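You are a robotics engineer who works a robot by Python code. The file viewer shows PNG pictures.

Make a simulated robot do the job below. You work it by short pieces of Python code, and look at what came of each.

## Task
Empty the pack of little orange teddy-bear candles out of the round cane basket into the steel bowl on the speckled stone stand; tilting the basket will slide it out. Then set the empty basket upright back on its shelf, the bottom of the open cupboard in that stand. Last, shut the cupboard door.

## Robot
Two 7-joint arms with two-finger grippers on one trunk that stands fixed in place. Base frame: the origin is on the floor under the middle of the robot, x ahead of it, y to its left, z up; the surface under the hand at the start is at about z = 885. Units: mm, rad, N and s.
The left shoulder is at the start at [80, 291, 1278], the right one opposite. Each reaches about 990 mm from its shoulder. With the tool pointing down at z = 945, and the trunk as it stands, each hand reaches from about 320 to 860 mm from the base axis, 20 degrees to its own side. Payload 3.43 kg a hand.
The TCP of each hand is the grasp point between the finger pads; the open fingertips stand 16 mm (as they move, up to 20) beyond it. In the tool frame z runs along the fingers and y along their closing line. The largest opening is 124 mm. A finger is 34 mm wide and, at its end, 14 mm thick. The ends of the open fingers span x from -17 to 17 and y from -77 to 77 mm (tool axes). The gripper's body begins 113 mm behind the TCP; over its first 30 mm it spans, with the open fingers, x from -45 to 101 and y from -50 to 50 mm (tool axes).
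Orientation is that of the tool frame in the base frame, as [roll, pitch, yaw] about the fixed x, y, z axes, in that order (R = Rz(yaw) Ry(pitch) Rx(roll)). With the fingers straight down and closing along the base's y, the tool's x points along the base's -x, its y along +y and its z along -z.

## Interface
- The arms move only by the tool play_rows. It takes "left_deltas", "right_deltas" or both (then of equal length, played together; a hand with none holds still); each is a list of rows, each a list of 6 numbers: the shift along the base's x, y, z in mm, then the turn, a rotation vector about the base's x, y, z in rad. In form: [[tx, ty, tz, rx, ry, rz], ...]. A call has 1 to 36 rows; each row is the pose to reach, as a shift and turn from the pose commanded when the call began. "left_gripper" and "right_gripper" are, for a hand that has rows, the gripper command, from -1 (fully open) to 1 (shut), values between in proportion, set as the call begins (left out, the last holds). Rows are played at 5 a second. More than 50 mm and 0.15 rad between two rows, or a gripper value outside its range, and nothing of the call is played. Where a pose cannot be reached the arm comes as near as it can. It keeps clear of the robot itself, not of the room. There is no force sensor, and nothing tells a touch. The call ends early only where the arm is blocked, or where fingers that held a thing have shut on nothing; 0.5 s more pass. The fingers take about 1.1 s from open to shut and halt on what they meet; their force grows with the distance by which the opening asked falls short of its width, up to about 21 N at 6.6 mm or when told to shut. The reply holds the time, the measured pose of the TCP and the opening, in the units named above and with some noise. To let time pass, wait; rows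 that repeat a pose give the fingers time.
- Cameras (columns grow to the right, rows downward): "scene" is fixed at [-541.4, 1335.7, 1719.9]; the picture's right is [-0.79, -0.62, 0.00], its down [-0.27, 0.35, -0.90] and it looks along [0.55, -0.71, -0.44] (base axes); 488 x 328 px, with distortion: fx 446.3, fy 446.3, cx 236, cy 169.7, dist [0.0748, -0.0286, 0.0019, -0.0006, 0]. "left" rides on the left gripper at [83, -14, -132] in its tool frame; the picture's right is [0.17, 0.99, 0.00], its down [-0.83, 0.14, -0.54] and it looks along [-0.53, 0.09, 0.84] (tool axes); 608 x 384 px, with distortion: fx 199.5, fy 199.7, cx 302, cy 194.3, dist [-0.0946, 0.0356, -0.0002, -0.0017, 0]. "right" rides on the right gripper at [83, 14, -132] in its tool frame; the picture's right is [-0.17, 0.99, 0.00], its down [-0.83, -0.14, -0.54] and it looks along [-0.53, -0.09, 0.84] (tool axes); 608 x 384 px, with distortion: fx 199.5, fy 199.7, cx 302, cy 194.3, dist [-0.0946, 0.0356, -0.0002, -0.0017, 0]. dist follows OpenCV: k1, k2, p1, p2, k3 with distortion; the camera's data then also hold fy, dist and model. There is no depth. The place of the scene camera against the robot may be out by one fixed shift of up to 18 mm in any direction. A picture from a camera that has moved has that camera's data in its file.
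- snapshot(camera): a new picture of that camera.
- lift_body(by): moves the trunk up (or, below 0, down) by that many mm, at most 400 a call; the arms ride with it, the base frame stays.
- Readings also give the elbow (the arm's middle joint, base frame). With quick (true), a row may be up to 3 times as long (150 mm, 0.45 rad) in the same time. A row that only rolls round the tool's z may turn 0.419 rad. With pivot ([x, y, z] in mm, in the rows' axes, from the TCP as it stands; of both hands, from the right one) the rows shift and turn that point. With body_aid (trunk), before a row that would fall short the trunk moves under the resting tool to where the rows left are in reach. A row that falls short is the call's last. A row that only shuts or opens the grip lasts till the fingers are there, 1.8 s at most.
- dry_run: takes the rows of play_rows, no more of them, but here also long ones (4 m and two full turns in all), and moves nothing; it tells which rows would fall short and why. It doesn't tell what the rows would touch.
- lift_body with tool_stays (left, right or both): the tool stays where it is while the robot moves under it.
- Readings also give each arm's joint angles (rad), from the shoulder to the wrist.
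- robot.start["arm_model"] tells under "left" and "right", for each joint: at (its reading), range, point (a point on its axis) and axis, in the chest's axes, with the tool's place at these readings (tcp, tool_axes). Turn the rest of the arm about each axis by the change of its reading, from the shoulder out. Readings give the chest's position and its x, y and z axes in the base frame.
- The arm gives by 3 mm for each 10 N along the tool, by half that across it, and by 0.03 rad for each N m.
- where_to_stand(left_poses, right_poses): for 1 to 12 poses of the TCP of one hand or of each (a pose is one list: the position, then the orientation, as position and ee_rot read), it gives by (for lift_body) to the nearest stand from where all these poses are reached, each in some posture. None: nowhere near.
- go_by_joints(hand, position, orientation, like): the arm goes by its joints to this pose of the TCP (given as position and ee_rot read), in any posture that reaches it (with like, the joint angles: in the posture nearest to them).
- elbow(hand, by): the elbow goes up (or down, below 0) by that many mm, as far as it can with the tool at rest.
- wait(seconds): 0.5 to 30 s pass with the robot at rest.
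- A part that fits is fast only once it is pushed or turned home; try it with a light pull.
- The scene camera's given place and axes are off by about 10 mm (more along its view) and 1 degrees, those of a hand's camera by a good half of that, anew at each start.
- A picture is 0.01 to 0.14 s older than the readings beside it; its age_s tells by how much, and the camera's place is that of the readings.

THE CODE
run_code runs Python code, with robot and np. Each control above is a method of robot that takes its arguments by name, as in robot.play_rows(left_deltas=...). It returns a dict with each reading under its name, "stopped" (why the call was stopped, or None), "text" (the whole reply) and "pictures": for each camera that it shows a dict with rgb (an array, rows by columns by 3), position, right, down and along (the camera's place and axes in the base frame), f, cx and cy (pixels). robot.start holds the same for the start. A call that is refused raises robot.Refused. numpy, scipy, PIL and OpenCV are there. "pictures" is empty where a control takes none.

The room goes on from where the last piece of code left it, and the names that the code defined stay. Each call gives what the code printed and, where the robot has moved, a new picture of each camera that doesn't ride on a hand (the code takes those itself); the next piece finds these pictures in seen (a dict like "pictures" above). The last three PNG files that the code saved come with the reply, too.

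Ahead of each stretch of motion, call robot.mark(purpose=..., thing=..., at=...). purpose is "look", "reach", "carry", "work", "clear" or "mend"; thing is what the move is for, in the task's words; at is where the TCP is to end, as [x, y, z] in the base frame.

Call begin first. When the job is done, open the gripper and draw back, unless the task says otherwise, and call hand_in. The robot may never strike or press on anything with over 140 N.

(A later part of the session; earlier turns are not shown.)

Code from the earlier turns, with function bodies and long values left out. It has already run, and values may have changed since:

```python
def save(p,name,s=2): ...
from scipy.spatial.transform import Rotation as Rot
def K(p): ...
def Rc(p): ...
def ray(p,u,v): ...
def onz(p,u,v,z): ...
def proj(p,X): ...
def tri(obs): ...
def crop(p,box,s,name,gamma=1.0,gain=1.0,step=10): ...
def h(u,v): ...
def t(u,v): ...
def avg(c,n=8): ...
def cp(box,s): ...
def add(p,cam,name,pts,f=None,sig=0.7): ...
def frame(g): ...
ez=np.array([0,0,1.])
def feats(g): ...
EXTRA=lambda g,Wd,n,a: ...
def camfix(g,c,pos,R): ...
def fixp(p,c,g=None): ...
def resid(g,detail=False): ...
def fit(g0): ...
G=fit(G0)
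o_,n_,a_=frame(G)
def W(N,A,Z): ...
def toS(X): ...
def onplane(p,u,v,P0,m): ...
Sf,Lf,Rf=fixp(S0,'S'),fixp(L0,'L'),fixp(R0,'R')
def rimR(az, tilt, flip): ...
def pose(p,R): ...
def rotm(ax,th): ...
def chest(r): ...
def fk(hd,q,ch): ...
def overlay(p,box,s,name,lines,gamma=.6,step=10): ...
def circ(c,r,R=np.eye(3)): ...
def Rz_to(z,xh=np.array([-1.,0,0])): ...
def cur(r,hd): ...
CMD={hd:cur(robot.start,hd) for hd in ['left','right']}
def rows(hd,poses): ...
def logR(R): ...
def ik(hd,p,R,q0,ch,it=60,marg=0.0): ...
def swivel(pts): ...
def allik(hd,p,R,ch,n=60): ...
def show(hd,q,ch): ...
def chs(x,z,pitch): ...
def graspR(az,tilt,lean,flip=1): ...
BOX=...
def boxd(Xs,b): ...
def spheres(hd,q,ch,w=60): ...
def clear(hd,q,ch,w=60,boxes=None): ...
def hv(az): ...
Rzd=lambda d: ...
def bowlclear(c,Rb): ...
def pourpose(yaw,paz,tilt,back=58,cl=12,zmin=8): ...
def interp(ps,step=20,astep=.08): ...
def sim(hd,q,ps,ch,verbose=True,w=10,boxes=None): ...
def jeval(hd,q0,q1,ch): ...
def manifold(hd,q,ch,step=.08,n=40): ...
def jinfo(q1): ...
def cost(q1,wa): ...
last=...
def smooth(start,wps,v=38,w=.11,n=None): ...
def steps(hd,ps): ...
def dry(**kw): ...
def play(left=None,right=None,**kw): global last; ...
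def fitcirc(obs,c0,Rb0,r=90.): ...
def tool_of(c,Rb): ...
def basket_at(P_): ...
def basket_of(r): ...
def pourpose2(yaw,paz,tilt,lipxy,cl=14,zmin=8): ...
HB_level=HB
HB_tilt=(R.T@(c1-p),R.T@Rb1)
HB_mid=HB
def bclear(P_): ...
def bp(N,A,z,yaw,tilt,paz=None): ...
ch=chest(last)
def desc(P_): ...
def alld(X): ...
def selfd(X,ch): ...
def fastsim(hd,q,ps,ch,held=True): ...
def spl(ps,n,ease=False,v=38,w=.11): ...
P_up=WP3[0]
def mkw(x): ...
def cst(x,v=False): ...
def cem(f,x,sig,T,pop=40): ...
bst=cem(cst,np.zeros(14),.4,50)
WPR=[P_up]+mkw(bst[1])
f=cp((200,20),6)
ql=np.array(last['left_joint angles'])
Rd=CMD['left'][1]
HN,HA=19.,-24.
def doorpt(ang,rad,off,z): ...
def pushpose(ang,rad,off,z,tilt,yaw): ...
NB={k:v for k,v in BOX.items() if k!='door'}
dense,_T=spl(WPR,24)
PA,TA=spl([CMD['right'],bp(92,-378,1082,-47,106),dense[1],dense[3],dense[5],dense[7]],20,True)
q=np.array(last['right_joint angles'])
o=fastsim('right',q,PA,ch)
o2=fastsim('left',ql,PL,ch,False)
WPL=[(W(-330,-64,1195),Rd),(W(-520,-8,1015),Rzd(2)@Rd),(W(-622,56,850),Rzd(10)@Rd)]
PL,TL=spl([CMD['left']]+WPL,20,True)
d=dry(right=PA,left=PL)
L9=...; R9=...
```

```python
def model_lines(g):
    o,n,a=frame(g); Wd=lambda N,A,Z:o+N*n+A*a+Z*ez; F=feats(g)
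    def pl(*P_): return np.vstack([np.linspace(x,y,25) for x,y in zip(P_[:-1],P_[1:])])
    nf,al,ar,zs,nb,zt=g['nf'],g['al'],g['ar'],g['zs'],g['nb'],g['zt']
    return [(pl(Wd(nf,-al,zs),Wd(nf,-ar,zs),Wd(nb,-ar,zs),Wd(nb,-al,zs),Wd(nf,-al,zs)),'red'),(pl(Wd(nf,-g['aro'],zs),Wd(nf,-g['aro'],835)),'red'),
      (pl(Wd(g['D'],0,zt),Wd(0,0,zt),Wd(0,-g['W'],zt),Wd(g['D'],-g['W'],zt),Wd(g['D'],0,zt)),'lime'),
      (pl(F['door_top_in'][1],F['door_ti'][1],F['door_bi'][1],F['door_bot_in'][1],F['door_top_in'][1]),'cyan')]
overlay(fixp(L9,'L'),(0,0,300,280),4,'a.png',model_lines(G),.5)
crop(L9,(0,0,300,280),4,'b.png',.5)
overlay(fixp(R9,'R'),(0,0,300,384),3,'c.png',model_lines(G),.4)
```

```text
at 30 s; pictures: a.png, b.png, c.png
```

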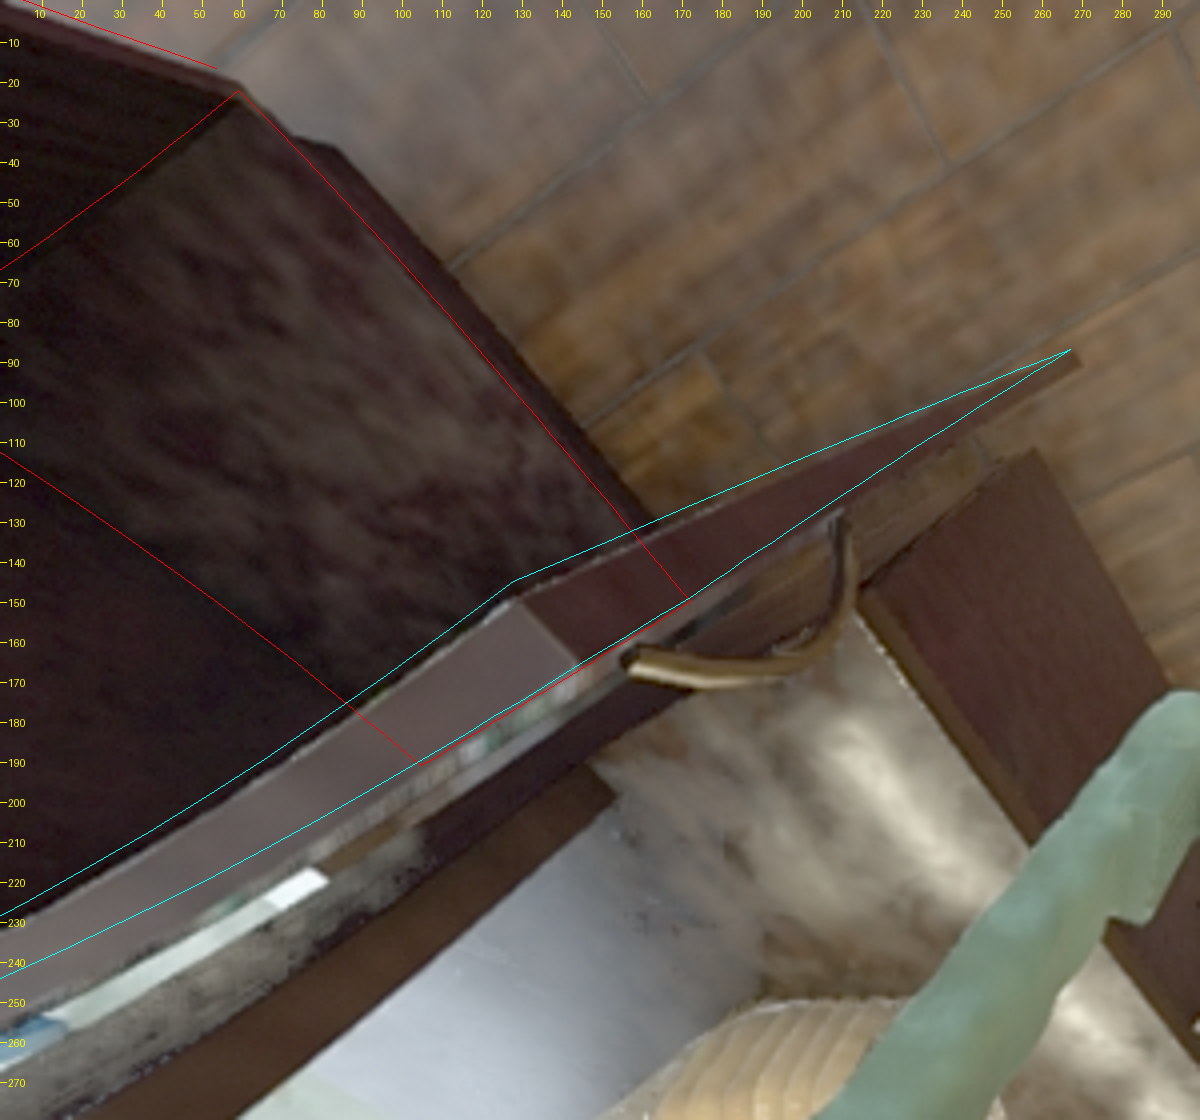

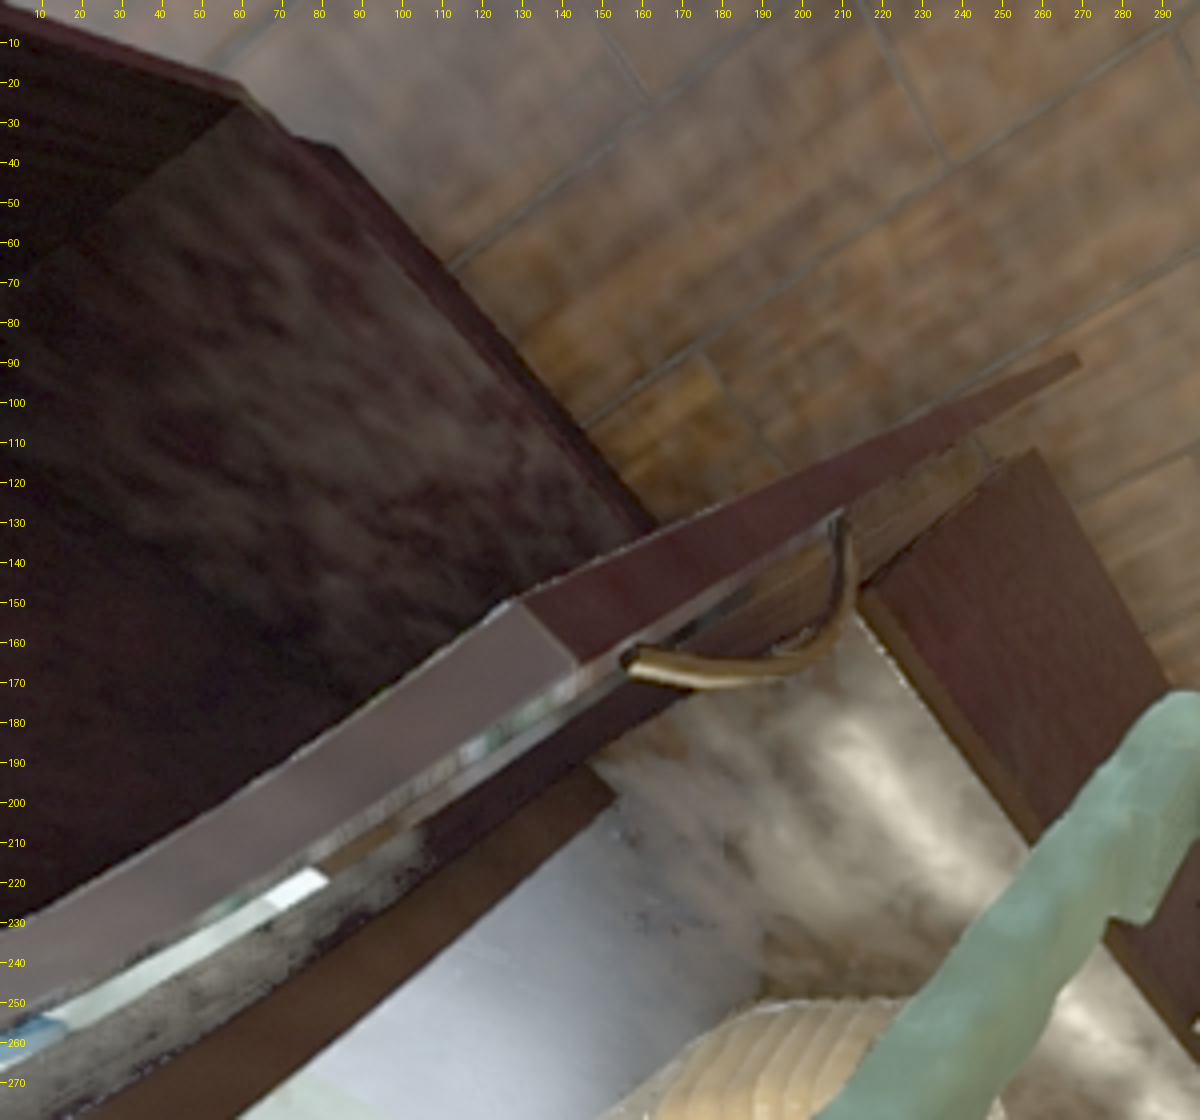

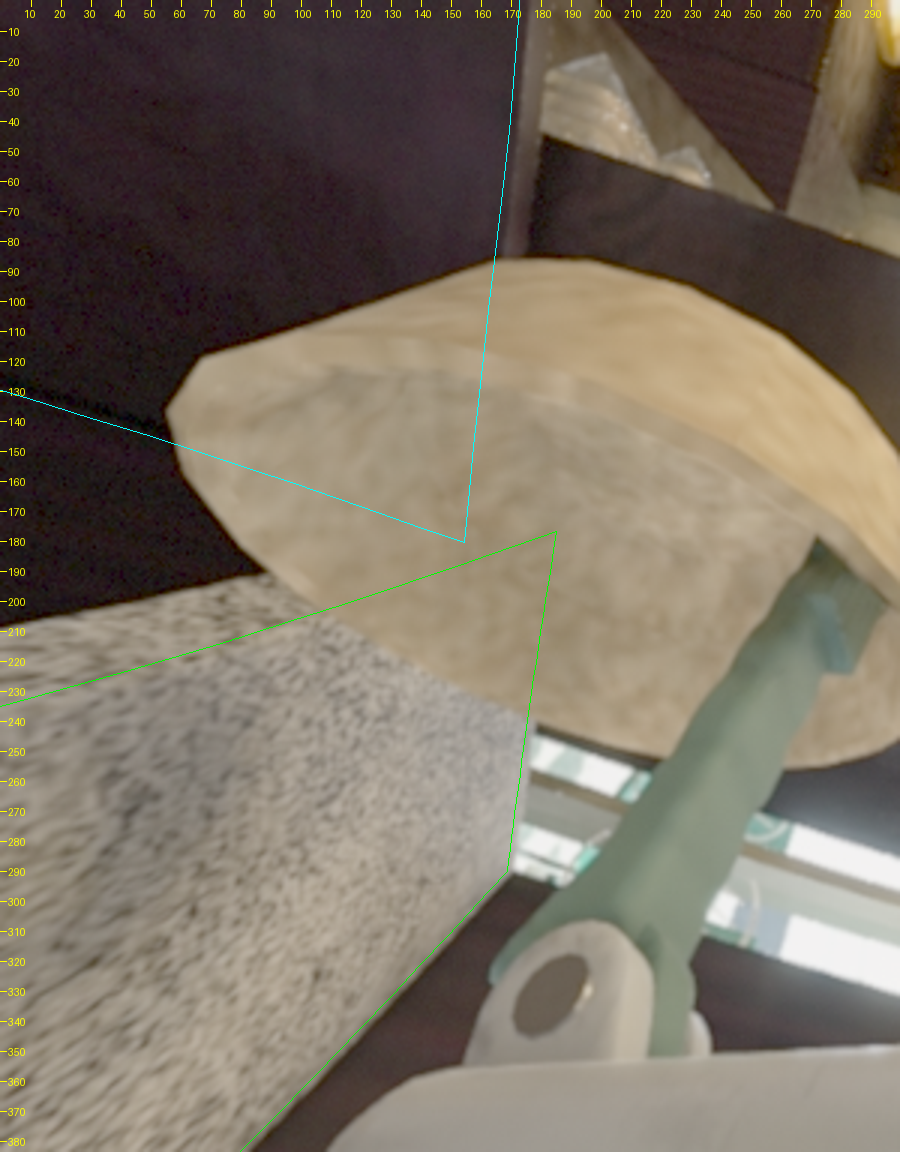

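```python
f=cp((0,0),4)
add(L9,'L','door_ti',[(518,596)],f,1.2); add(L9,'L','door_to',[(580,667)],f,1.2); add(L9,'L','door_bi',[(1072,350)],f)
add(L9,'L','door_top_in',[(0,928),(300,752)],f,1.2); add(L9,'L','fa',[(700,350)],f); add(L9,'L','cab_floor',[(340,150),(450,272),(650,515)],f)
add(L9,'L','shelf_front',[(244,103),(370,235),(500,390),(610,520)],f,1); add(L9,'L','shelf_r',[(238,103),(100,210)],f,1); add(L9,'L','cab_r_out',[(15,0),(238,80)],f); add(L9,'L','cab_r_in',[(0,22),(236,100)],f,1)
f=cp((0,0),3)
add(R9,'R','door_h_in',[(0,385),(160,432)],f,1.5); add(R9,'R','door_top_in',[(521,30),(503,250)],f,1); add(R9,'R','door_top_out',[(543,130),(530,250)],f,1); add(R9,'R','front_bot',[(0,626),(265,571)],f,1)
G1=fit(G)
print('hinge',toS(feats(G1)['door_h_in'][1]),'tip',toS(feats(G1)['door_ti'][1]))
HB=HB_tilt
q=np.array(last['right_joint angles']); ch=chest(last)
Pe=bp(10,-230,680,-12,0)
PB,TB=spl([CMD['right']]+[dense[i] for i in (9,11,13,15,17,19,21)]+[Pe],22,True)
print(steps('right',PB)); o=fastsim('right',q,PB,ch)
for P_,r in list(zip(PB,o))[1::2]: print(desc(P_),np.array2string(r,precision=2,max_line_width=200))
def simlow(hd,q,P_,pitch=.8,fr=1):
    for s in np.linspace(0,fr,11)[1:]:
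        chh=chs(81+104*s,1279-409*s,.5+(pitch-.5)*s); q,ok=ik(hd,P_[0]-409*s*ez,P_[1],q,chh)
    print('  low',ok,show(hd,q,chh),clear(hd,q,chh,10)); return q,chh
M=manifold('right',o[-1,4:],ch,.1)
for sw in (30,5):
    qq=min(M,key=lambda q:abs(swivel(fk('right',q,ch)[2])-sw)); print(show('right',qq,ch))
    qq,chh=simlow('right',qq,Pe)
    sim('right',qq,[bp(150,-205,215,-15,0),bp(175,-200,171,-15,0)],chh)
```

```text
cost 30.331978614781065 249
ox=753.3±3.7, oy=62.2±2.5, th=-0.786±0.004, zt=881.4±3.2, W=541.4±3.2, D=315.1±2.4, T=45.5±2.0, nf=30.7±3.9, al=19.7±5.7, ar=517.1±4.4, aro=532.9±3.5, zs=110.7±7.1, nb=538.7±16.3, nh=13.8±5.0, ah=-25.0±2.2, ang=1.537±0.005, dw=525.8±4.7, dzt=835.3±2.5, dzb=112.0±9.9, dt=17.9±1.1, bx=786.4±3.8, by=-120.4±2.3, bz=951.3±3.2, br=90.5±0.8, wx=556.9±3.0, wy=-303.8±2.5, wz=965.5±3.1, wr=99.7±0.8, fax=500.0±5.0, fay=-24.9±4.6, fbx=617.6±5.9, fby=94.1±5.1, npl=75.0±4.3, S0=3.1±7.6, S1=-2.8±7.0, S2=-2.8±6.6, S3=-0.019±0.003, S4=0.016±0.004, S5=0.003±0.003, L0=0.3±2.6, L1=-0.1±2.6, L2=-2.7±2.4, L3=0.007±0.003, L4=-0.009±0.003, L5=0.002±0.003, R0=1.2±2.7, R1=1.2±2.5, R2=0.4±2.0, R3=-0.002±0.004, R4=0.001±0.004, R5=0.011±0.003
hinge [ 15.2 -24.4   0. ] tip [-510.5  -39.6  835.3]
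(22, np.float64(30.3), np.float64(0.092))
c=[ -84. -240. 1017.] tilt=81 paz=-100 tcp=[ 495.   -9. 1085.] (71, 'slab') [ 73.75 161.47   0.12  81.98   1.56   0.88  -1.58   2.39   0.12  -0.51   2.12]
c=[-109. -243.  976.] tilt=74 paz=-103 tcp=[ 473.   17. 1035.] (56, 'slab') [ 55.38 145.48   0.12  75.52   1.44   0.75  -1.62   2.39   0.22  -0.72   1.81]
c=[-128. -250.  932.] tilt=65 paz=-107 tcp=[454.  36. 981.] (51, 'slab') [ 54.89 134.19   0.16  65.31   1.28   0.62  -1.64   2.36   0.41  -0.89   1.42]
c=[-142. -258.  889.] tilt=57 paz=-112 tcp=[439.  48. 926.] (56, 'slab') [ 57.   118.     0.23  53.36   1.12   0.49  -1.66   2.28   0.68  -0.99   0.97]
c=[-146. -264.  848.] tilt=48 paz=-117 tcp=[433.  53. 872.] (58, 'slab') [ 60.45 109.69   0.35  45.83   1.03   0.38  -1.69   2.17   0.92  -1.05   0.64]
c=[-138. -266.  810.] tilt=39 paz=-122 tcp=[439.  49. 822.] (55, 'slab') [ 54.63 123.82   0.47  44.53   1.02   0.31  -1.71   2.04   0.99  -1.13   0.51]
c=[-116. -263.  777.] tilt=30 paz=-128 tcp=[457.  36. 777.] (55, 'slab') [ 55.33 151.46   0.59  44.39   1.01   0.29  -1.64   1.92   0.81  -1.23   0.55]
c=[ -84. -256.  750.] tilt=20 paz=-135 tcp=[483.  17. 738.] (66, 'slab') [ 64.71 158.37   0.67  38.81   0.94   0.26  -1.45   1.8    0.54  -1.3    0.56]
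c=[ -46. -247.  725.] tilt=11 paz=-152 tcp=[515.  -6. 703.] (93, 'slab') [ 64.85 164.94   0.6   33.06   0.89   0.2   -1.26   1.64   0.35  -1.34   0.48]
c=[  -6. -235.  694.] tilt=3 paz=-161 tcp=[543. -31. 670.] (100, 'door') [ 59.38 169.34   0.52  23.74   0.81   0.12  -0.96   1.5    0.09  -1.31   0.32]
c=[  10. -230.  680.] tilt=nan paz=133 tcp=[553. -41. 657.] (95, 'door') [ 46.31 177.47   0.49  20.9    0.79   0.08  -0.84   1.44  -0.02  -1.3    0.25]
q=[ 0.88  0.14 -0.91  1.42 -0.33 -1.28  0.62] sw=30 elbS=[ -95. -631.  927.] wrS=[-129. -282.  885.]
  low True q=[ 1.08  0.26 -1.12  1.68 -0.17 -1.38  0.69] sw=31 elbS=[ -18. -618.  510.] wrS=[-129. -282.  476.] [(2, 'rwall', 'fore'), (58, 'slab', 'sh')]
   0 True q=[ 1.16  0.23 -0.88  1.31 -0.29 -1.1   0.59] sw=37 elbS=[   1. -588.  521.] wrS=[   8. -249.  420.] (-43, 'rwall', 'fore')
   1 True q=[ 1.22  0.19 -0.92  1.08 -0.24 -0.93  0.56] sw=41 elbS=[   3. -563.  528.] wrS=[  33. -244.  376.] (-48, 'rwall', 'fore')
q=[ 0.7  -0.05 -0.74  1.41  0.48 -1.26 -0.35] sw=5 elbS=[-186. -626.  907.] wrS=[-129. -282.  885.]
  low True q=[ 0.91  0.11 -1.05  1.64  0.76 -1.33 -0.32] sw=12 elbS=[-100. -619.  489.] wrS=[-129. -282.  476.] [(58, 'slab', 'sh'), (74, 'rwall', 'upper')]
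   0 True q=[ 0.94 -0.03 -0.51  1.31  0.31 -1.09 -0.35] sw=2 elbS=[-114. -573.  494.] wrS=[   8. -249.  420.] (58, 'slab', 'sh')
   1 True q=[ 1.01 -0.07 -0.42  1.08  0.22 -0.94 -0.33] sw=1 elbS=[-103. -547.  501.] wrS=[  33. -244.  376.] (27, 'shelf', 'finger')
at 30 s; pictures: none, as the robot has not moved
```

```python
base=[dense[12],dense[18]]
Pc=CMD['right']
def mkw(x):
    w=[(b[0]+x[6*i:6*i+3]*100,Rot.from_rotvec(x[6*i+3:6*i+6]*.5).as_matrix()@b[1]) for i,b in enumerate(base)]
    return w+[bp(0+30*np.tanh(x[14]),-215,640+30*np.tanh(x[13]),-5+15*np.tanh(x[12]),0)]
def cst(x,v=False):
    ps,T=spl([Pc]+mkw(x),20); o=fastsim('right',q,ps,ch)
    Ln=sum(np.linalg.norm(b[0]-a[0])+250*np.linalg.norm(logR(b[1]@a[1].T)) for a,b in zip([Pc]+ps[:-1],ps))
    c=Ln+4*np.maximum(0,62-o[:,0]).sum()+2*np.maximum(0,60-o[:,1]).sum()+1000*np.maximum(0,.1-o[:,2]).sum()+12*max(0,o[-1,3]-0)+100*(np.diff(o[:,4:],axis=0)**2).sum()+500*np.maximum(0,-1.35-o[:,9]).sum()
    if v:
        print(Ln,T,c)
        for P_,r in list(zip(ps,o))[1::2]: print(desc(P_),np.array2string(r,precision=2,max_line_width=200))
    return c
bst=cem(cst,np.zeros(15),.3,45); cst(bst[1],True); print(bst[1])
Pe=mkw(bst[1])[-1]; o=fastsim('right',q,spl([Pc]+mkw(bst[1]),24,True)[0],ch); yw=-5+15*np.tanh(bst[1][12]); print(yw)
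for pitch in (.75,.95):
    qq,chh=simlow('right',o[-1,4:],Pe,pitch,.9)
    sim('right',qq,[bp(145,-205,220,yw,0),bp(170,-200,178,yw,0)],chh)
```

```text
1002.0810889369931 17.207815366428136 1115.2096919364285
c=[-102. -242.  997.] tilt=78 paz=-105 tcp=[ 477.    8. 1059.] (66, 'slab') [ 66.83 140.8    0.1   74.24   1.39   0.77  -1.59   2.41   0.33  -0.67   1.72]
c=[-128. -246.  962.] tilt=73 paz=-111 tcp=[ 453.   35. 1013.] (63, 'slab') [ 62.01 110.61   0.13  56.34   1.12   0.59  -1.58   2.38   0.66  -0.78   1.08]
c=[-150. -251.  928.] tilt=66 paz=-117 tcp=[434.  55. 966.] (67, 'slab') [67.67 80.84  0.21 40.01  0.93  0.43 -1.58  2.3   0.91 -0.78  0.59]
c=[-162. -255.  895.] tilt=57 paz=-122 tcp=[424.  68. 920.] (73, 'slab') [74.8  66.6   0.3  30.47  0.83  0.31 -1.58  2.21  1.06 -0.82  0.28]
c=[-164. -257.  862.] tilt=46 paz=-126 tcp=[423.  72. 873.] (74, 'slab') [74.16 67.02  0.27 24.87  0.79  0.21 -1.56  2.11  1.19 -0.94  0.02]
c=[-155. -256.  828.] tilt=34 paz=-130 tcp=[431.  68. 826.] (65, 'slab') [66.29 84.7   0.15 22.01  0.79  0.11 -1.52  1.98  1.32 -1.09 -0.21]
c=[-137. -249.  792.] tilt=21 paz=-135 tcp=[447.  58. 779.] (60, 'slab') [ 62.08 111.34   0.1   22.2    0.82   0.04  -1.47   1.8    1.37  -1.26  -0.34]
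c=[-109. -240.  751.] tilt=11 paz=-142 tcp=[472.  42. 731.] (79, 'slab') [ 78.78 126.22   0.32  18.45   0.8    0.    -1.32   1.63   1.15  -1.35  -0.31]
c=[ -72. -228.  706.] tilt=4 paz=-155 tcp=[504.  23. 683.] (93, 'door') [ 92.11 132.65   0.33   8.31   0.74  -0.07  -1.07   1.45   0.87  -1.3   -0.31]
c=[ -29. -215.  657.] tilt=nan paz=78 tcp=[542.   1. 634.] (80, 'door') [ 79.07 150.84   0.25   0.02   0.73  -0.15  -0.82   1.24   0.62  -1.18  -0.31]
[-0.1  0.1  0.1  0.  -0.4 -0.1  0.4 -0.1 -0.7 -0.7  0.4  0.1 -1.1  0.7
 -2.1]
-17.06892529555885
  low True q=[ 0.84 -0.04 -1.06  1.44  0.89 -1.24 -0.35] sw=4 elbS=[-148. -584.  532.] wrS=[-172. -254.  494.] [(71, 'slab', 'sh'), (104, 'rwall', 'upper')]
   0 True q=[ 0.92 -0.08 -0.49  1.12  0.3  -0.97 -0.31] sw=-0 elbS=[-121. -555.  541.] wrS=[   2. -244.  425.] (69, 'rwall', 'fore')
   1 True q=[ 1.02 -0.11 -0.42  0.85  0.21 -0.8  -0.27] sw=-1 elbS=[-101. -523.  554.] wrS=[  27. -239.  383.] (34, 'shelf', 'finger')
  low True q=[ 1.02 -0.05 -1.05  1.44  0.9  -1.23 -0.37] sw=3 elbS=[-152. -583.  532.] wrS=[-172. -254.  494.] [(71, 'slab', 'sh'), (108, 'rwall', 'upper')]
   0 True q=[ 1.09 -0.08 -0.48  1.12  0.31 -0.97 -0.33] sw=-1 elbS=[-122. -554.  541.] wrS=[   2. -244.  425.] (70, 'rwall', 'fore')
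   1 True q=[ 1.19 -0.11 -0.41  0.85  0.22 -0.8  -0.29] sw=-1 elbS=[-103. -522.  554.] wrS=[  27. -239.  383.] (34, 'shelf', 'finger')
at 30 s; pictures: none, as the robot has not moved
```

```python
dn,_=spl([Pc]+mkw(bst[1]),20)
PB,TB=spl([Pc]+dn[1:19:2]+[bp(-10,-212,640,-17,0)],25,True)
o=fastsim('right',q,PB,ch); print(steps('right',PB),o[:,0].round(),o[:,3].round(),o[:,2].min())
d=dry(right=PB); print(d)
if d=='every row is in reach' and o[:,0].min()>50:
    robot.mark(purpose='carry',thing='empty basket',at=[float(v) for v in bp(170,-205,180,-17,0)[0]])
    play(right=PB)
    R10=avg('right',8); S10=avg('scene',8); L10=avg('left',6)
    c,Rb=basket_of(last)
    ls=[(circ(c,90,Rb),'yellow')]+model_lines(G1)
    overlay(fixp(R10,'R',G1),(0,0,608,384),2,'a.png',ls,.45,step=20)
    overlay(fixp(S10,'S',G1),(140,60,400,328),4,'b.png',ls[:1],.5,step=20)
    overlay(fixp(L10,'L',G1),(0,0,300,280),3,'c.png',ls[:1],.5,step=20)
```

```text
(25, np.float64(31.8), np.float64(0.094)) [83. 77. 70. 65. 62. 62. 65. 69. 73. 75. 76. 74. 71. 68. 65. 63. 62. 66.
 80. 98. 91. 86. 80. 77. 76.] [83. 81. 77. 70. 62. 53. 44. 38. 33. 29. 27. 25. 23. 22. 22. 22. 22. 22.
 18. 13.  8.  4.  0. -1. -1.] 0.09310681316189151
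right hand would fall short: row 21 (row 21: the arm would meet the robot's body; short by 9.0 mm and 0.017 rad; another posture of the arm reaches the last pose; with body_aid the robot looks for a place from which the rows are in reach)
at 30 s; pictures: scene
```

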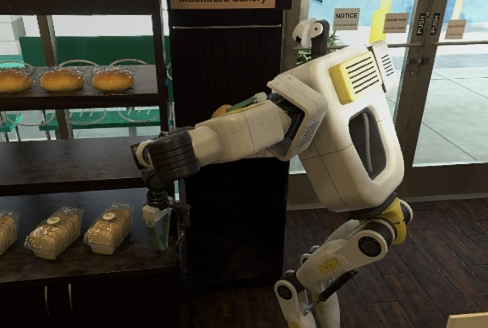

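```python
def mkw(x):
    w=[(b[0]+x[6*i:6*i+3]*100,Rot.from_rotvec(x[6*i+3:6*i+6]*.5).as_matrix()@b[1]) for i,b in enumerate(base)]
    return w+[bp(-15+10*np.tanh(x[14]),-215,650+20*np.tanh(x[13]),-20+8*np.tanh(x[12]),0)]
def cst(x,v=False):
    ps,T=spl([Pc]+mkw(x),20); o=fastsim('right',q,ps,ch)
    Ln=sum(np.linalg.norm(b[0]-a[0])+250*np.linalg.norm(logR(b[1]@a[1].T)) for a,b in zip([Pc]+ps[:-1],ps))
    c=Ln+4*np.maximum(0,60-o[:,0]).sum()+2*np.maximum(0,70-o[:,1]).sum()+1000*np.maximum(0,.1-o[:,2]).sum()+12*max(0,o[-1,3]-12)+100*(np.diff(o[:,4:],axis=0)**2).sum()+500*np.maximum(0,-1.38-o[:,9]).sum()+3000*np.maximum(0,-0.02-o[:,5]).sum()+500*np.maximum(0,o[:,8]-1.25).sum()
    if v:
        print(Ln,T,c)
        for P_,r in list(zip(ps,o))[1::2]: print(desc(P_),np.array2string(r,precision=2,max_line_width=200))
    return c
x0=bst[1].copy(); x0[12:]=0
bst2=cem(cst,x0,.12,30); cst(bst2[1],True)
PB,TB=spl([Pc]+mkw(bst2[1]),24,True); Pe=PB[-1]; o=fastsim('right',q,PB,ch); print(steps('right',PB),dry(right=PB),-20+8*np.tanh(bst2[1][12]))
for fr in (.85,.92,1.):
  chh=chs(81+104*fr,1279-409*fr,.5+.3*fr)
  for N,A,yw in [(170,-200,-17),(155,-200,-25),(155,-165,-25),(155,-240,-25)]:
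    qq,ok=ik('right',*bp(N,A,181,yw,0),[1.02,-0.11,-0.42,0.85,0.21,-0.8,-0.27],chh)
    if not ok: print(fr,N,A,'no'); continue
    M=manifold('right',qq,chh,.05,20); qq=min(M,key=lambda q:abs(q[1]+.03)+abs(q[6])*.01)
    print(fr,N,A,yw,show('right',qq,chh),clear('right',qq,chh,10,{k:BOX[k] for k in ('rwall','slab')}))
```

```text
960.6866498545357 16.638627649614275 1059.5158859611895
c=[-109. -253.  981.] tilt=77 paz=-102 tcp=[ 469.    4. 1046.] (60, 'slab') [ 60.11 144.7    0.1   77.77   1.45   0.81  -1.61   2.41   0.21  -0.64   1.92]
c=[-139. -266.  931.] tilt=70 paz=-105 tcp=[438.  26. 988.] (64, 'slab') [ 65.22 125.91   0.11  66.39   1.26   0.68  -1.64   2.4    0.4   -0.82   1.53]
c=[-162. -278.  888.] tilt=62 paz=-108 tcp=[415.  42. 936.] (79, 'slab') [ 78.15 103.07   0.17  52.75   1.08   0.55  -1.64   2.34   0.63  -0.93   1.12]
c=[-170. -288.  853.] tilt=53 paz=-111 tcp=[403.  49. 889.] (85, 'slab') [84.83 87.49  0.24 42.71  0.96  0.43 -1.65  2.27  0.84 -1.02  0.76]
c=[-164. -293.  827.] tilt=43 paz=-114 tcp=[404.  46. 850.] (78, 'slab') [78.17 87.38  0.33 38.56  0.94  0.34 -1.66  2.18  1.03 -1.14  0.49]
c=[-145. -293.  804.] tilt=32 paz=-118 tcp=[417.  36. 813.] (66, 'slab') [ 61.79 107.95   0.36  40.11   0.98   0.28  -1.67   2.08   1.1   -1.29   0.34]
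c=[-118. -284.  780.] tilt=22 paz=-122 tcp=[440.  23. 775.] (60, 'slab') [ 60.15 135.73   0.56  35.23   0.91   0.26  -1.51   1.96   0.87  -1.37   0.32]
c=[ -87. -267.  746.] tilt=14 paz=-127 tcp=[470.  10. 733.] (79, 'slab') [ 80.76 128.93   0.59  24.77   0.79   0.19  -1.25   1.8    0.63  -1.37   0.21]
c=[ -52. -243.  703.] tilt=6 paz=-129 tcp=[506.  -1. 683.] (108, 'door') [ 98.27 138.19   0.49  16.82   0.73   0.09  -1.03   1.58   0.43  -1.31   0.1 ]
c=[ -17. -215.  653.] tilt=nan paz=120 tcp=[545. -11. 630.] (80, 'door') [ 79.04 167.6    0.38  13.06   0.77  -0.02  -0.88   1.3    0.26  -1.22   0.03]
(24, np.float64(33.7), np.float64(0.09)) every row is in reach -13.026039137596403
0.85 170 -200 -17 q=[ 1.15 -0.03 -0.67  0.71  0.03 -0.75  0.12] sw=20 elbS=[ -64. -520.  587.] wrS=[  27. -239.  386.] [(14, 'rwall', 'upper'), (69, 'slab', 'upper')]
0.85 155 -200 -25 q=[ 1.24 -0.03 -0.91  0.63 -0.04 -0.77  0.53] sw=33 elbS=[ -51. -497.  601.] wrS=[   8. -219.  385.] [(4, 'rwall', 'upper'), (56, 'slab', 'upper')]
0.85 155 -165 no
0.85 155 -240 -25 q=[ 1.04 -0.04 -0.59  0.85  0.2  -0.82  0.05] sw=10 elbS=[ -93. -546.  570.] wrS=[   8. -259.  385.] [(43, 'rwall', 'upper'), (80, 'slab', 'sh')]
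0.92 170 -200 -17 q=[ 1.07 -0.03 -0.54  0.93  0.13 -0.87 -0.1 ] sw=9 elbS=[ -83. -539.  543.] wrS=[  27. -239.  385.] [(33, 'rwall', 'upper'), (68, 'slab', 'sh')]
0.92 155 -200 -25 q=[ 1.13 -0.03 -0.7   0.87  0.14 -0.91  0.19] sw=16 elbS=[ -72. -524.  551.] wrS=[   8. -219.  386.] [(22, 'rwall', 'upper'), (68, 'slab', 'sh')]
0.92 155 -165 -25 q=[ 1.3  -0.05 -0.92  0.67 -0.07 -0.85  0.56] sw=33 elbS=[ -43. -478.  580.] wrS=[   8. -184.  386.] [(3, 'rwall', 'upper'), (59, 'slab', 'upper')]
0.92 155 -240 -25 q=[ 0.98 -0.03 -0.54  1.03  0.28 -0.92 -0.1 ] sw=5 elbS=[-105. -561.  533.] wrS=[   8. -259.  386.] [(54, 'rwall', 'fore'), (68, 'slab', 'sh')]
1.0 170 -200 -17 q=[ 1.02 -0.03 -0.51  1.12  0.2  -0.99 -0.2 ] sw=6 elbS=[ -93. -553.  501.] wrS=[  27. -239.  385.] [(40, 'rwall', 'fore'), (58, 'slab', 'sh')]
1.0 155 -200 -25 q=[ 1.07 -0.03 -0.64  1.06  0.26 -1.02  0.  ] sw=9 elbS=[ -84. -539.  507.] wrS=[   8. -219.  385.] [(34, 'rwall', 'upper'), (58, 'slab', 'sh')]
1.0 155 -165 -25 q=[ 1.2  -0.03 -0.77  0.92  0.09 -1.    0.29] sw=20 elbS=[ -55. -506.  526.] wrS=[   8. -184.  386.] [(5, 'rwall', 'upper'), (58, 'slab', 'sh')]
1.0 155 -240 -25 q=[ 0.95 -0.03 -0.53  1.2   0.37 -1.02 -0.2 ] sw=3 elbS=[-112. -572.  494.] wrS=[   8. -259.  386.] [(58, 'rwall', 'fore'), (58, 'slab', 'sh')]
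at 30 s; pictures: scene
```

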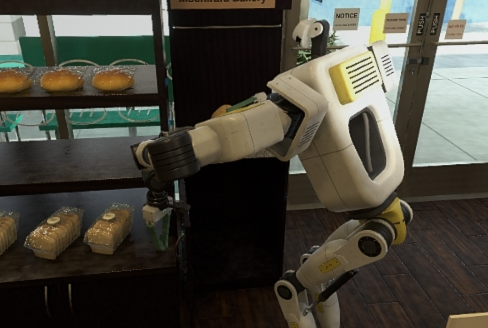

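```python
PB,TB=spl([Pc]+mkw(bst2[1])[:2]+[bp(28,-255,635,-17,0)],25,True); Pe=PB[-1]; o=fastsim('right',q,PB,ch)
print(steps('right',PB),o[:,0].round(),o[:,3].round(),o[:,2].min(),np.array2string(o[-1,4:],precision=2))
d=dry(right=PB); print(d)
if d=='every row is in reach' and o[:,0].min()>42:
    robot.mark(purpose='carry',thing='empty basket',at=[float(v) for v in bp(160,-265,181,-20,0)[0]])
    play(right=PB)
    R10=avg('right',8); S10=avg('scene',8); L10=avg('left',6)
    c,Rb=basket_of(last)
    ls=[(circ(c,90,Rb),'yellow')]+model_lines(G1)
    overlay(fixp(R10,'R',G1),(0,0,608,384),2,'a.png',ls,.45,step=20)
    overlay(fixp(S10,'S',G1),(140,60,400,328),4,'b.png',ls[:1],.5,step=20)
    overlay(fixp(L10,'L',G1),(0,0,300,280),3,'c.png',ls[:1],.5,step=20)
```

```text
(25, np.float64(33.9), np.float64(0.093)) [81. 71. 61. 60. 65. 66. 73. 80. 84. 85. 83. 79. 69. 61. 62. 62. 66. 76.
 89. 97. 82. 70. 65. 65. 63.] [83. 82. 79. 75. 69. 63. 56. 50. 45. 42. 40. 39. 40. 41. 39. 36. 32. 29.
 25. 22. 20. 18. 17. 16. 17.] 0.0948704285213342 [ 0.75  0.06 -0.8   1.32  0.18 -1.19  0.1 ]
every row is in reach
right err [-1.4  0.2 -1.1] 0.006 q=[ 0.74  0.05 -0.8   1.32  0.19 -1.18  0.09] sw=16 elbS=[-149. -642.  908.] wrS=[-115. -295.  839.]
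None
clock: 35.8
left_position: [347.6, 539.0, 850.2]
left_ee_rot: [3.139, -0.002, -2.971]
left_width: 0.0
left_joint angles: [2.447, 1.515, -2.337, 2.105, -1.223, -0.178, 2.293]
left_elbow: [126.2, 673.6, 1272.7]
right_position: [552.4, -67.6, 610.9]
right_ee_rot: [-2.937, 0.322, -2.575]
right_width: 6.8
right_joint angles: [0.74, 0.052, -0.796, 1.319, 0.187, -1.182, 0.087]
right_elbow: [193.4, -289.5, 908.0]
right joints allow a turn about the tool's z of: [0.698, -5.585]
trunk travel left (down, up): [-434.0, 157.0]
chest position: [63.0, 0.2, 1286.9]
chest axes: [[0.8767, 0.0, -0.481], [0.0, 1.0, 0.0], [0.481, 0.0, 0.8767]]
at 36 s; pictures: scene, a.png, b.png, c.png
```

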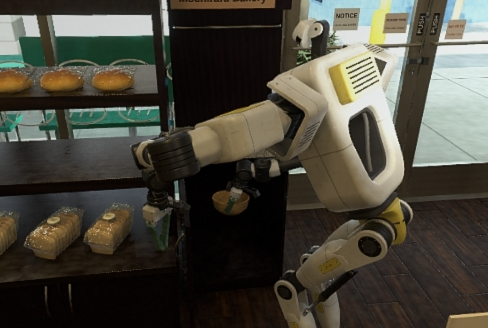

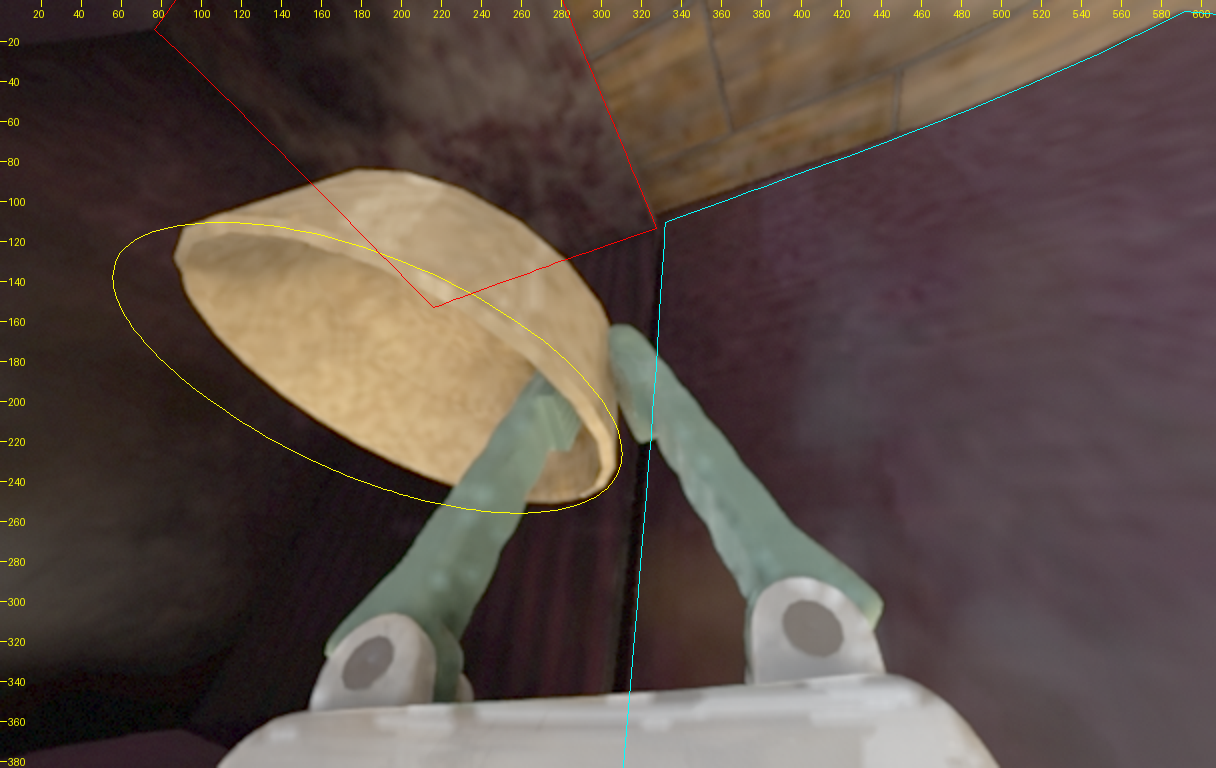

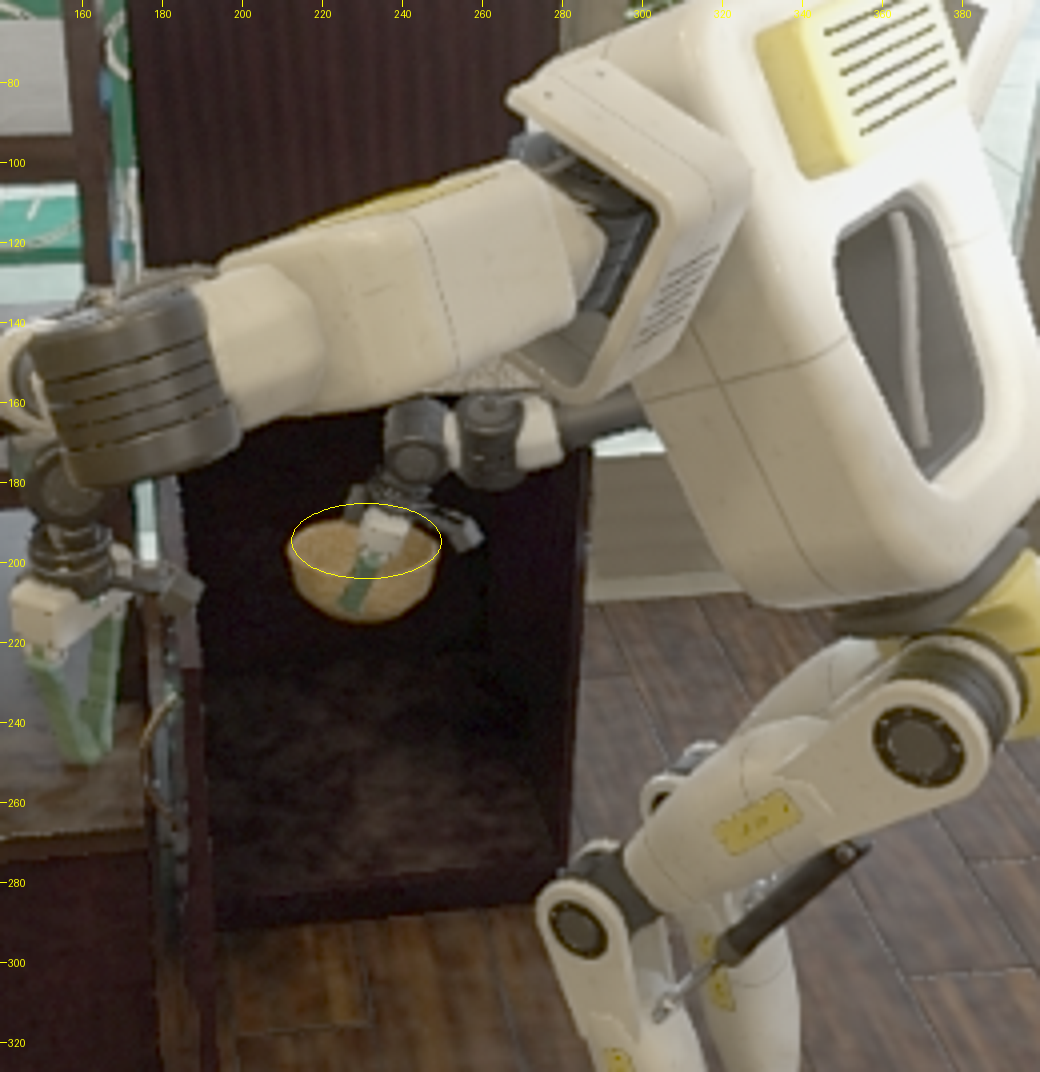

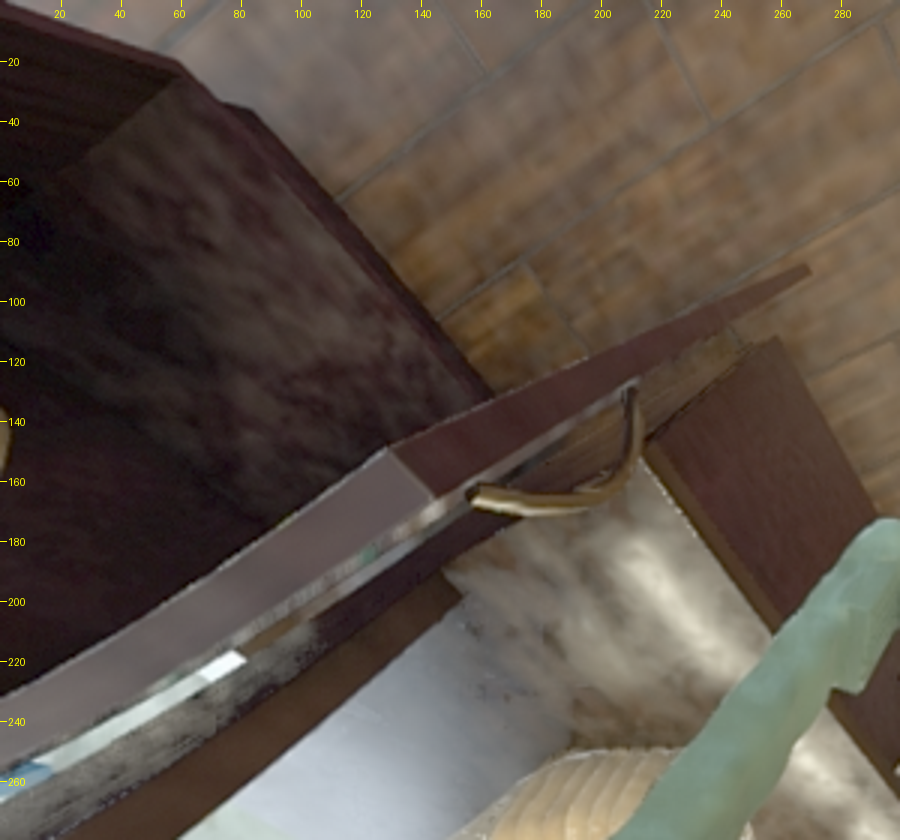

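```python
c,Rb=basket_of(last)
c1,Rb1=fitcirc([(fixp(R10,'R',G1),cp((0,0),2),[(173,257),(184,228),(240,218),(320,236),(420,277),(510,330),(590,400),(617,450),(605,488),(560,503),(455,484),(360,445),(260,378),(195,310)],1),
  (fixp(S10,'S',G1),cp((140,60),4),[(287,549),(300,529),(335,519),(420,527),(438,548),(400,574),(330,574)],.7)],c,Rb)
print(toS(c1),toS(c),np.degrees(np.arccos(Rb1[2,2])),np.degrees(np.arctan2(Rb1[1,2],Rb1[0,2])))
p,R=cur(last,'right'); HB=HB_up=(R.T@(c1-p),R.T@Rb1)
qq,chh=simlow('right',np.array(last['right_joint angles']),CMD['right'],.85,.62); c_=clear('right',qq,chh,10)[0][0]
simlow('right',np.array(last['right_joint angles']),CMD['right'],.85,.95)
simlow('left',np.array(last['left_joint angles']),CMD['left'],.85,.95)
def lift(by,**kw):
    global last
    last=r=robot.lift_body(by=by,**kw); print(r['stopped']);print(r['text'])
    for hd in CMD: CMD[hd]=cur(r,hd); print(show(hd,r[hd+'_joint angles'],chest(r)),clear(hd,r[hd+'_joint angles'],chest(r),10))
    print('shoulder',fk('right',r['right_joint angles'],chest(r))[2][1])
if c_>40:
    robot.mark(purpose='carry',thing='empty basket',at=[float(v) for v in bp(160,-265,181,-20,0)[0]])
    lift(-250)
    R11=avg('right',8); S11=avg('scene',6)
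    overlay(fixp(R11,'R',G1),(0,0,608,384),2,'a.png',model_lines(G1),.45,step=20)
    crop(S11,(120,60,420,328),4,'b.png',.5,step=20)
```

```text
res [-0.7  0.8  0.9 -0.5 -0.9 -0.3  0.7  0.3 -0.6  0.2 -0.1  0.7  0.1 -0.7
  0.4  0.4  0.2  0.2 -0.   0.2  0.2  0.   0.  -0.1  0.1  0.1]
[  29.2 -252.4  623.3] [  27.1 -255.7  633.5] 7.80007812822618 -54.382531236180334
  low True q=[ 0.87  0.14 -0.94  1.48  0.33 -1.23  0.09] sw=17 elbS=[-107. -642.  648.] wrS=[-115. -294.  586.] [(83, 'rwall', 'fore'), (106, 'slab', 'upper')]
  low True q=[ 0.96  0.18 -1.03  1.55  0.42 -1.25  0.1 ] sw=18 elbS=[ -80. -638.  512.] wrS=[-115. -294.  451.] [(63, 'rwall', 'fore'), (64, 'slab', 'sh')]
  low True q=[ 2.6   1.81 -2.14  2.3  -1.31 -0.29  2.21] sw=-114 elbS=[-878.  -15.  861.] wrS=[-622.   56.  707.] [(53, 'door', 'body'), (107, 'racklow', 'body')]
None
clock: 39.4
left_position: [349.8, 538.6, 600.5]
left_ee_rot: [-3.139, 0.0, -2.968]
left_width: 0.0
left_joint angles: [1.403, 1.658, -1.154, 2.22, -1.145, -0.218, 2.272]
left_elbow: [138.0, 677.4, 1040.4]
right_position: [553.2, -68.1, 362.8]
right_ee_rot: [-2.933, 0.322, -2.573]
right_width: 6.8
right_joint angles: [0.867, 0.091, -0.871, 1.443, 0.363, -1.208, -0.009]
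right_elbow: [208.3, -304.7, 650.8]
trunk travel left (down, up): [-184.0, 407.0]
chest position: [116.5, 1.0, 1043.3]
chest axes: [[0.7508, 0.0, -0.6606], [0.0, 1.0, -0.0001], [0.6606, 0.0001, 0.7508]]
q=[ 1.4   1.66 -1.15  2.22 -1.15 -0.22  2.27] sw=-122 elbS=[-868.    5. 1041.] wrS=[-623.   57.  846.] [(54, 'door', 'body'), (111, 'racklow', 'body')]
q=[ 0.87  0.09 -0.87  1.44  0.36 -1.21 -0.01] sw=14 elbS=[-130. -641.  652.] wrS=[-116. -294.  590.] [(100, 'rwall', 'fore'), (121, 'slab', 'upper')]
shoulder [ 131.5 -290.  1030.1]
at 39 s; pictures: scene, a.png, b.png
```

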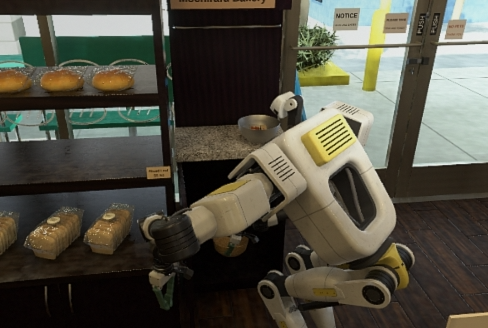

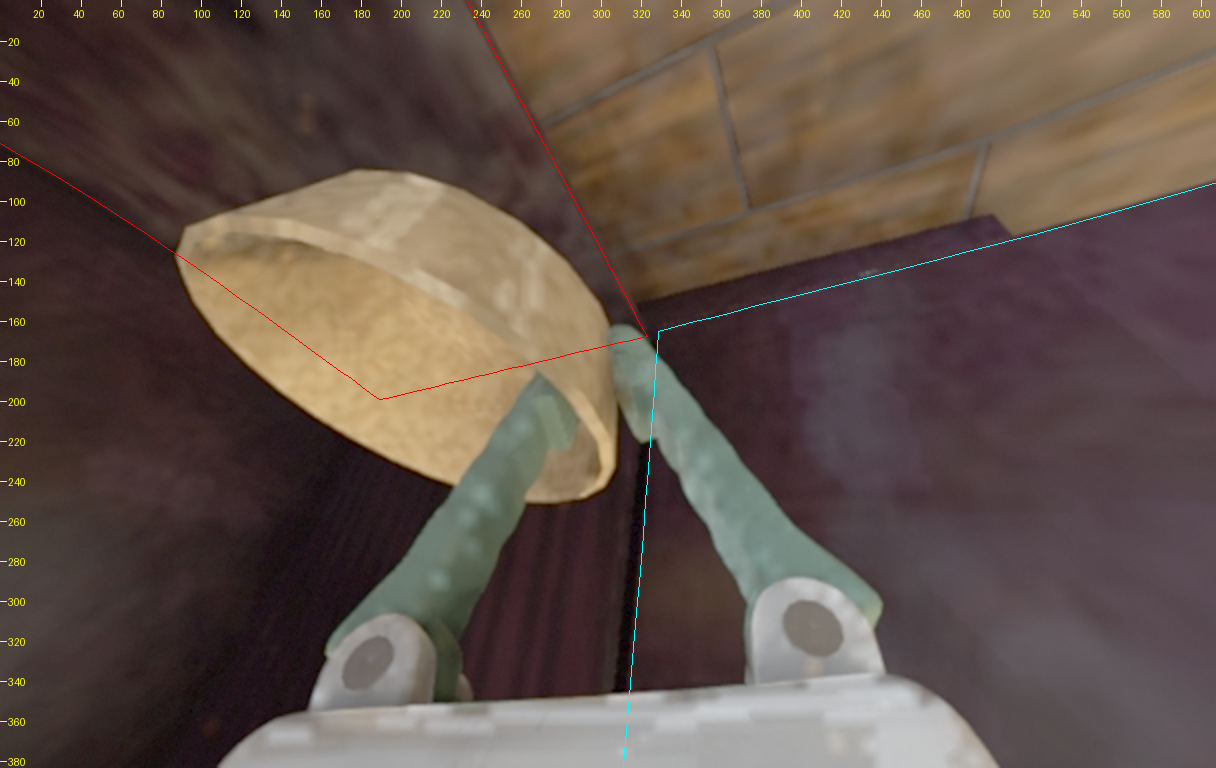

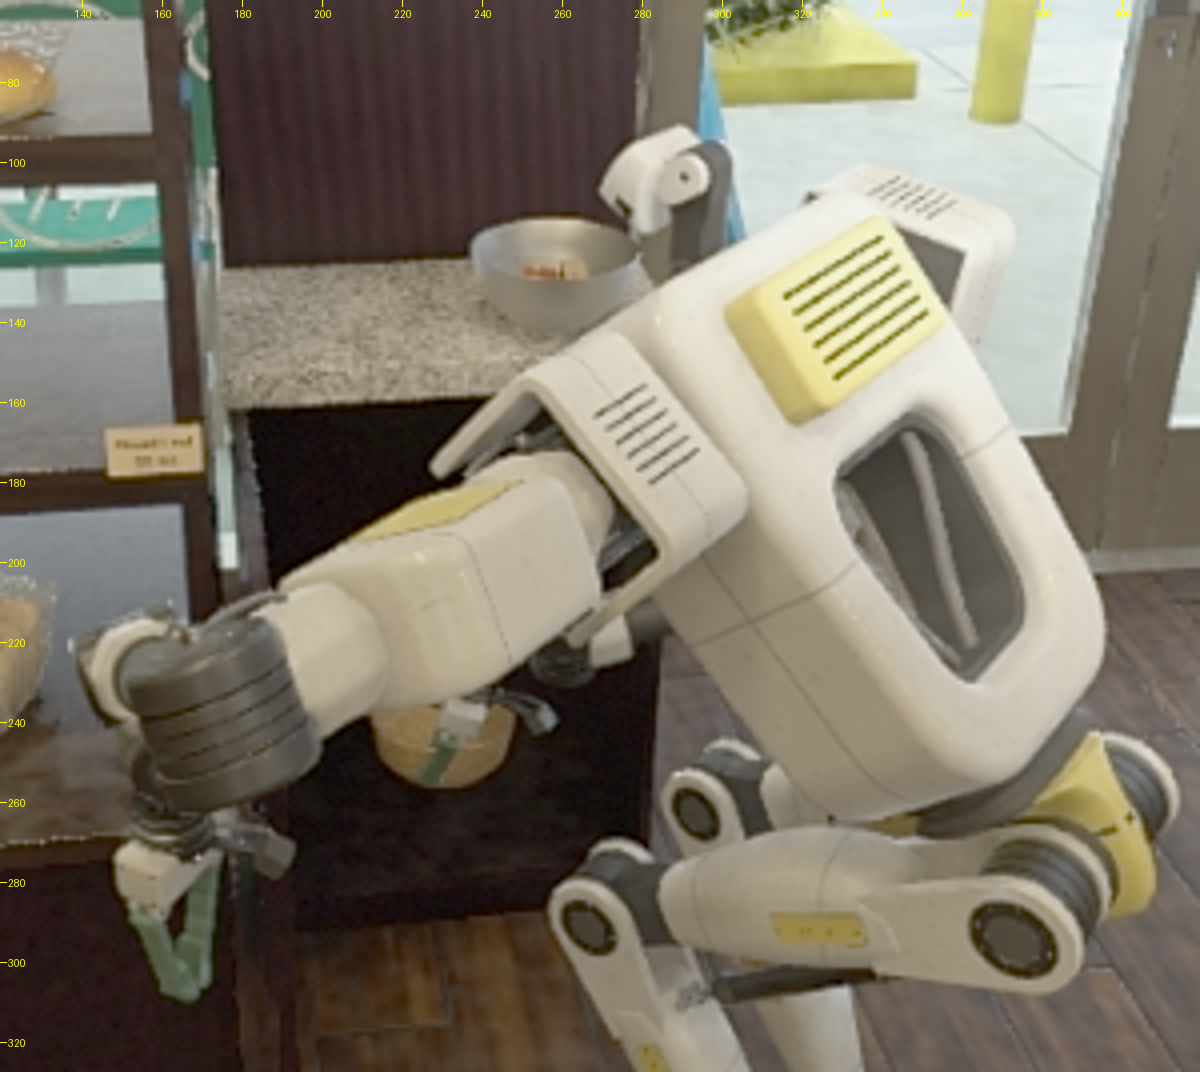

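```python
robot.mark(purpose='carry',thing='empty basket',at=[float(v) for v in bp(160,-265,181,-20,0)[0]])
CH250=chest(last)
lift(-130)
R12=avg('right',10); S12=avg('scene',8); L12=avg('left',8)
overlay(fixp(R12,'R',G1),(0,0,608,384),2,'a.png',model_lines(G1),.45,step=20)
crop(S12,(120,60,420,328),4,'b.png',.5,step=20)
c,Rb=basket_of(last)
overlay(fixp(L12,'L',G1),(0,0,608,384),2,'c.png',model_lines(G1)+[(circ(c,90,Rb),'yellow')],.45,step=20)
```

```text
None
clock: 41.5
left_position: [349.4, 540.3, 471.3]
left_ee_rot: [-3.141, 0.0, -2.968]
left_width: 0.0
left_joint angles: [0.895, 1.864, -0.791, 2.32, -0.833, -0.216, 2.276]
left_elbow: [187.0, 666.9, 983.0]
right_position: [553.5, -67.9, 232.2]
right_ee_rot: [-2.933, 0.321, -2.574]
right_width: 6.8
right_joint angles: [0.922, 0.136, -0.963, 1.555, 0.529, -1.248, -0.079]
right_elbow: [226.5, -317.0, 510.8]
trunk travel left (down, up): [-54.0, 537.0]
chest position: [157.7, -0.1, 906.2]
chest axes: [[0.6795, -0.0001, -0.7336], [0.0, 1.0, -0.0001], [0.7336, 0.0001, 0.6795]]
q=[ 0.9   1.86 -0.79  2.32 -0.83 -0.22  2.28] sw=-139 elbS=[-825.   31.  982.] wrS=[-622.   55.  716.] [(53, 'door', 'body'), (106, 'racklow', 'body')]
q=[ 0.92  0.14 -0.96  1.55  0.53 -1.25 -0.08] sw=14 elbS=[-105. -639.  510.] wrS=[-115. -295.  461.] [(72, 'slab', 'sh'), (83, 'rwall', 'fore')]
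shoulder [ 171.3 -291.1  891.6]
at 42 s; pictures: scene, a.png, b.png, c.png
```

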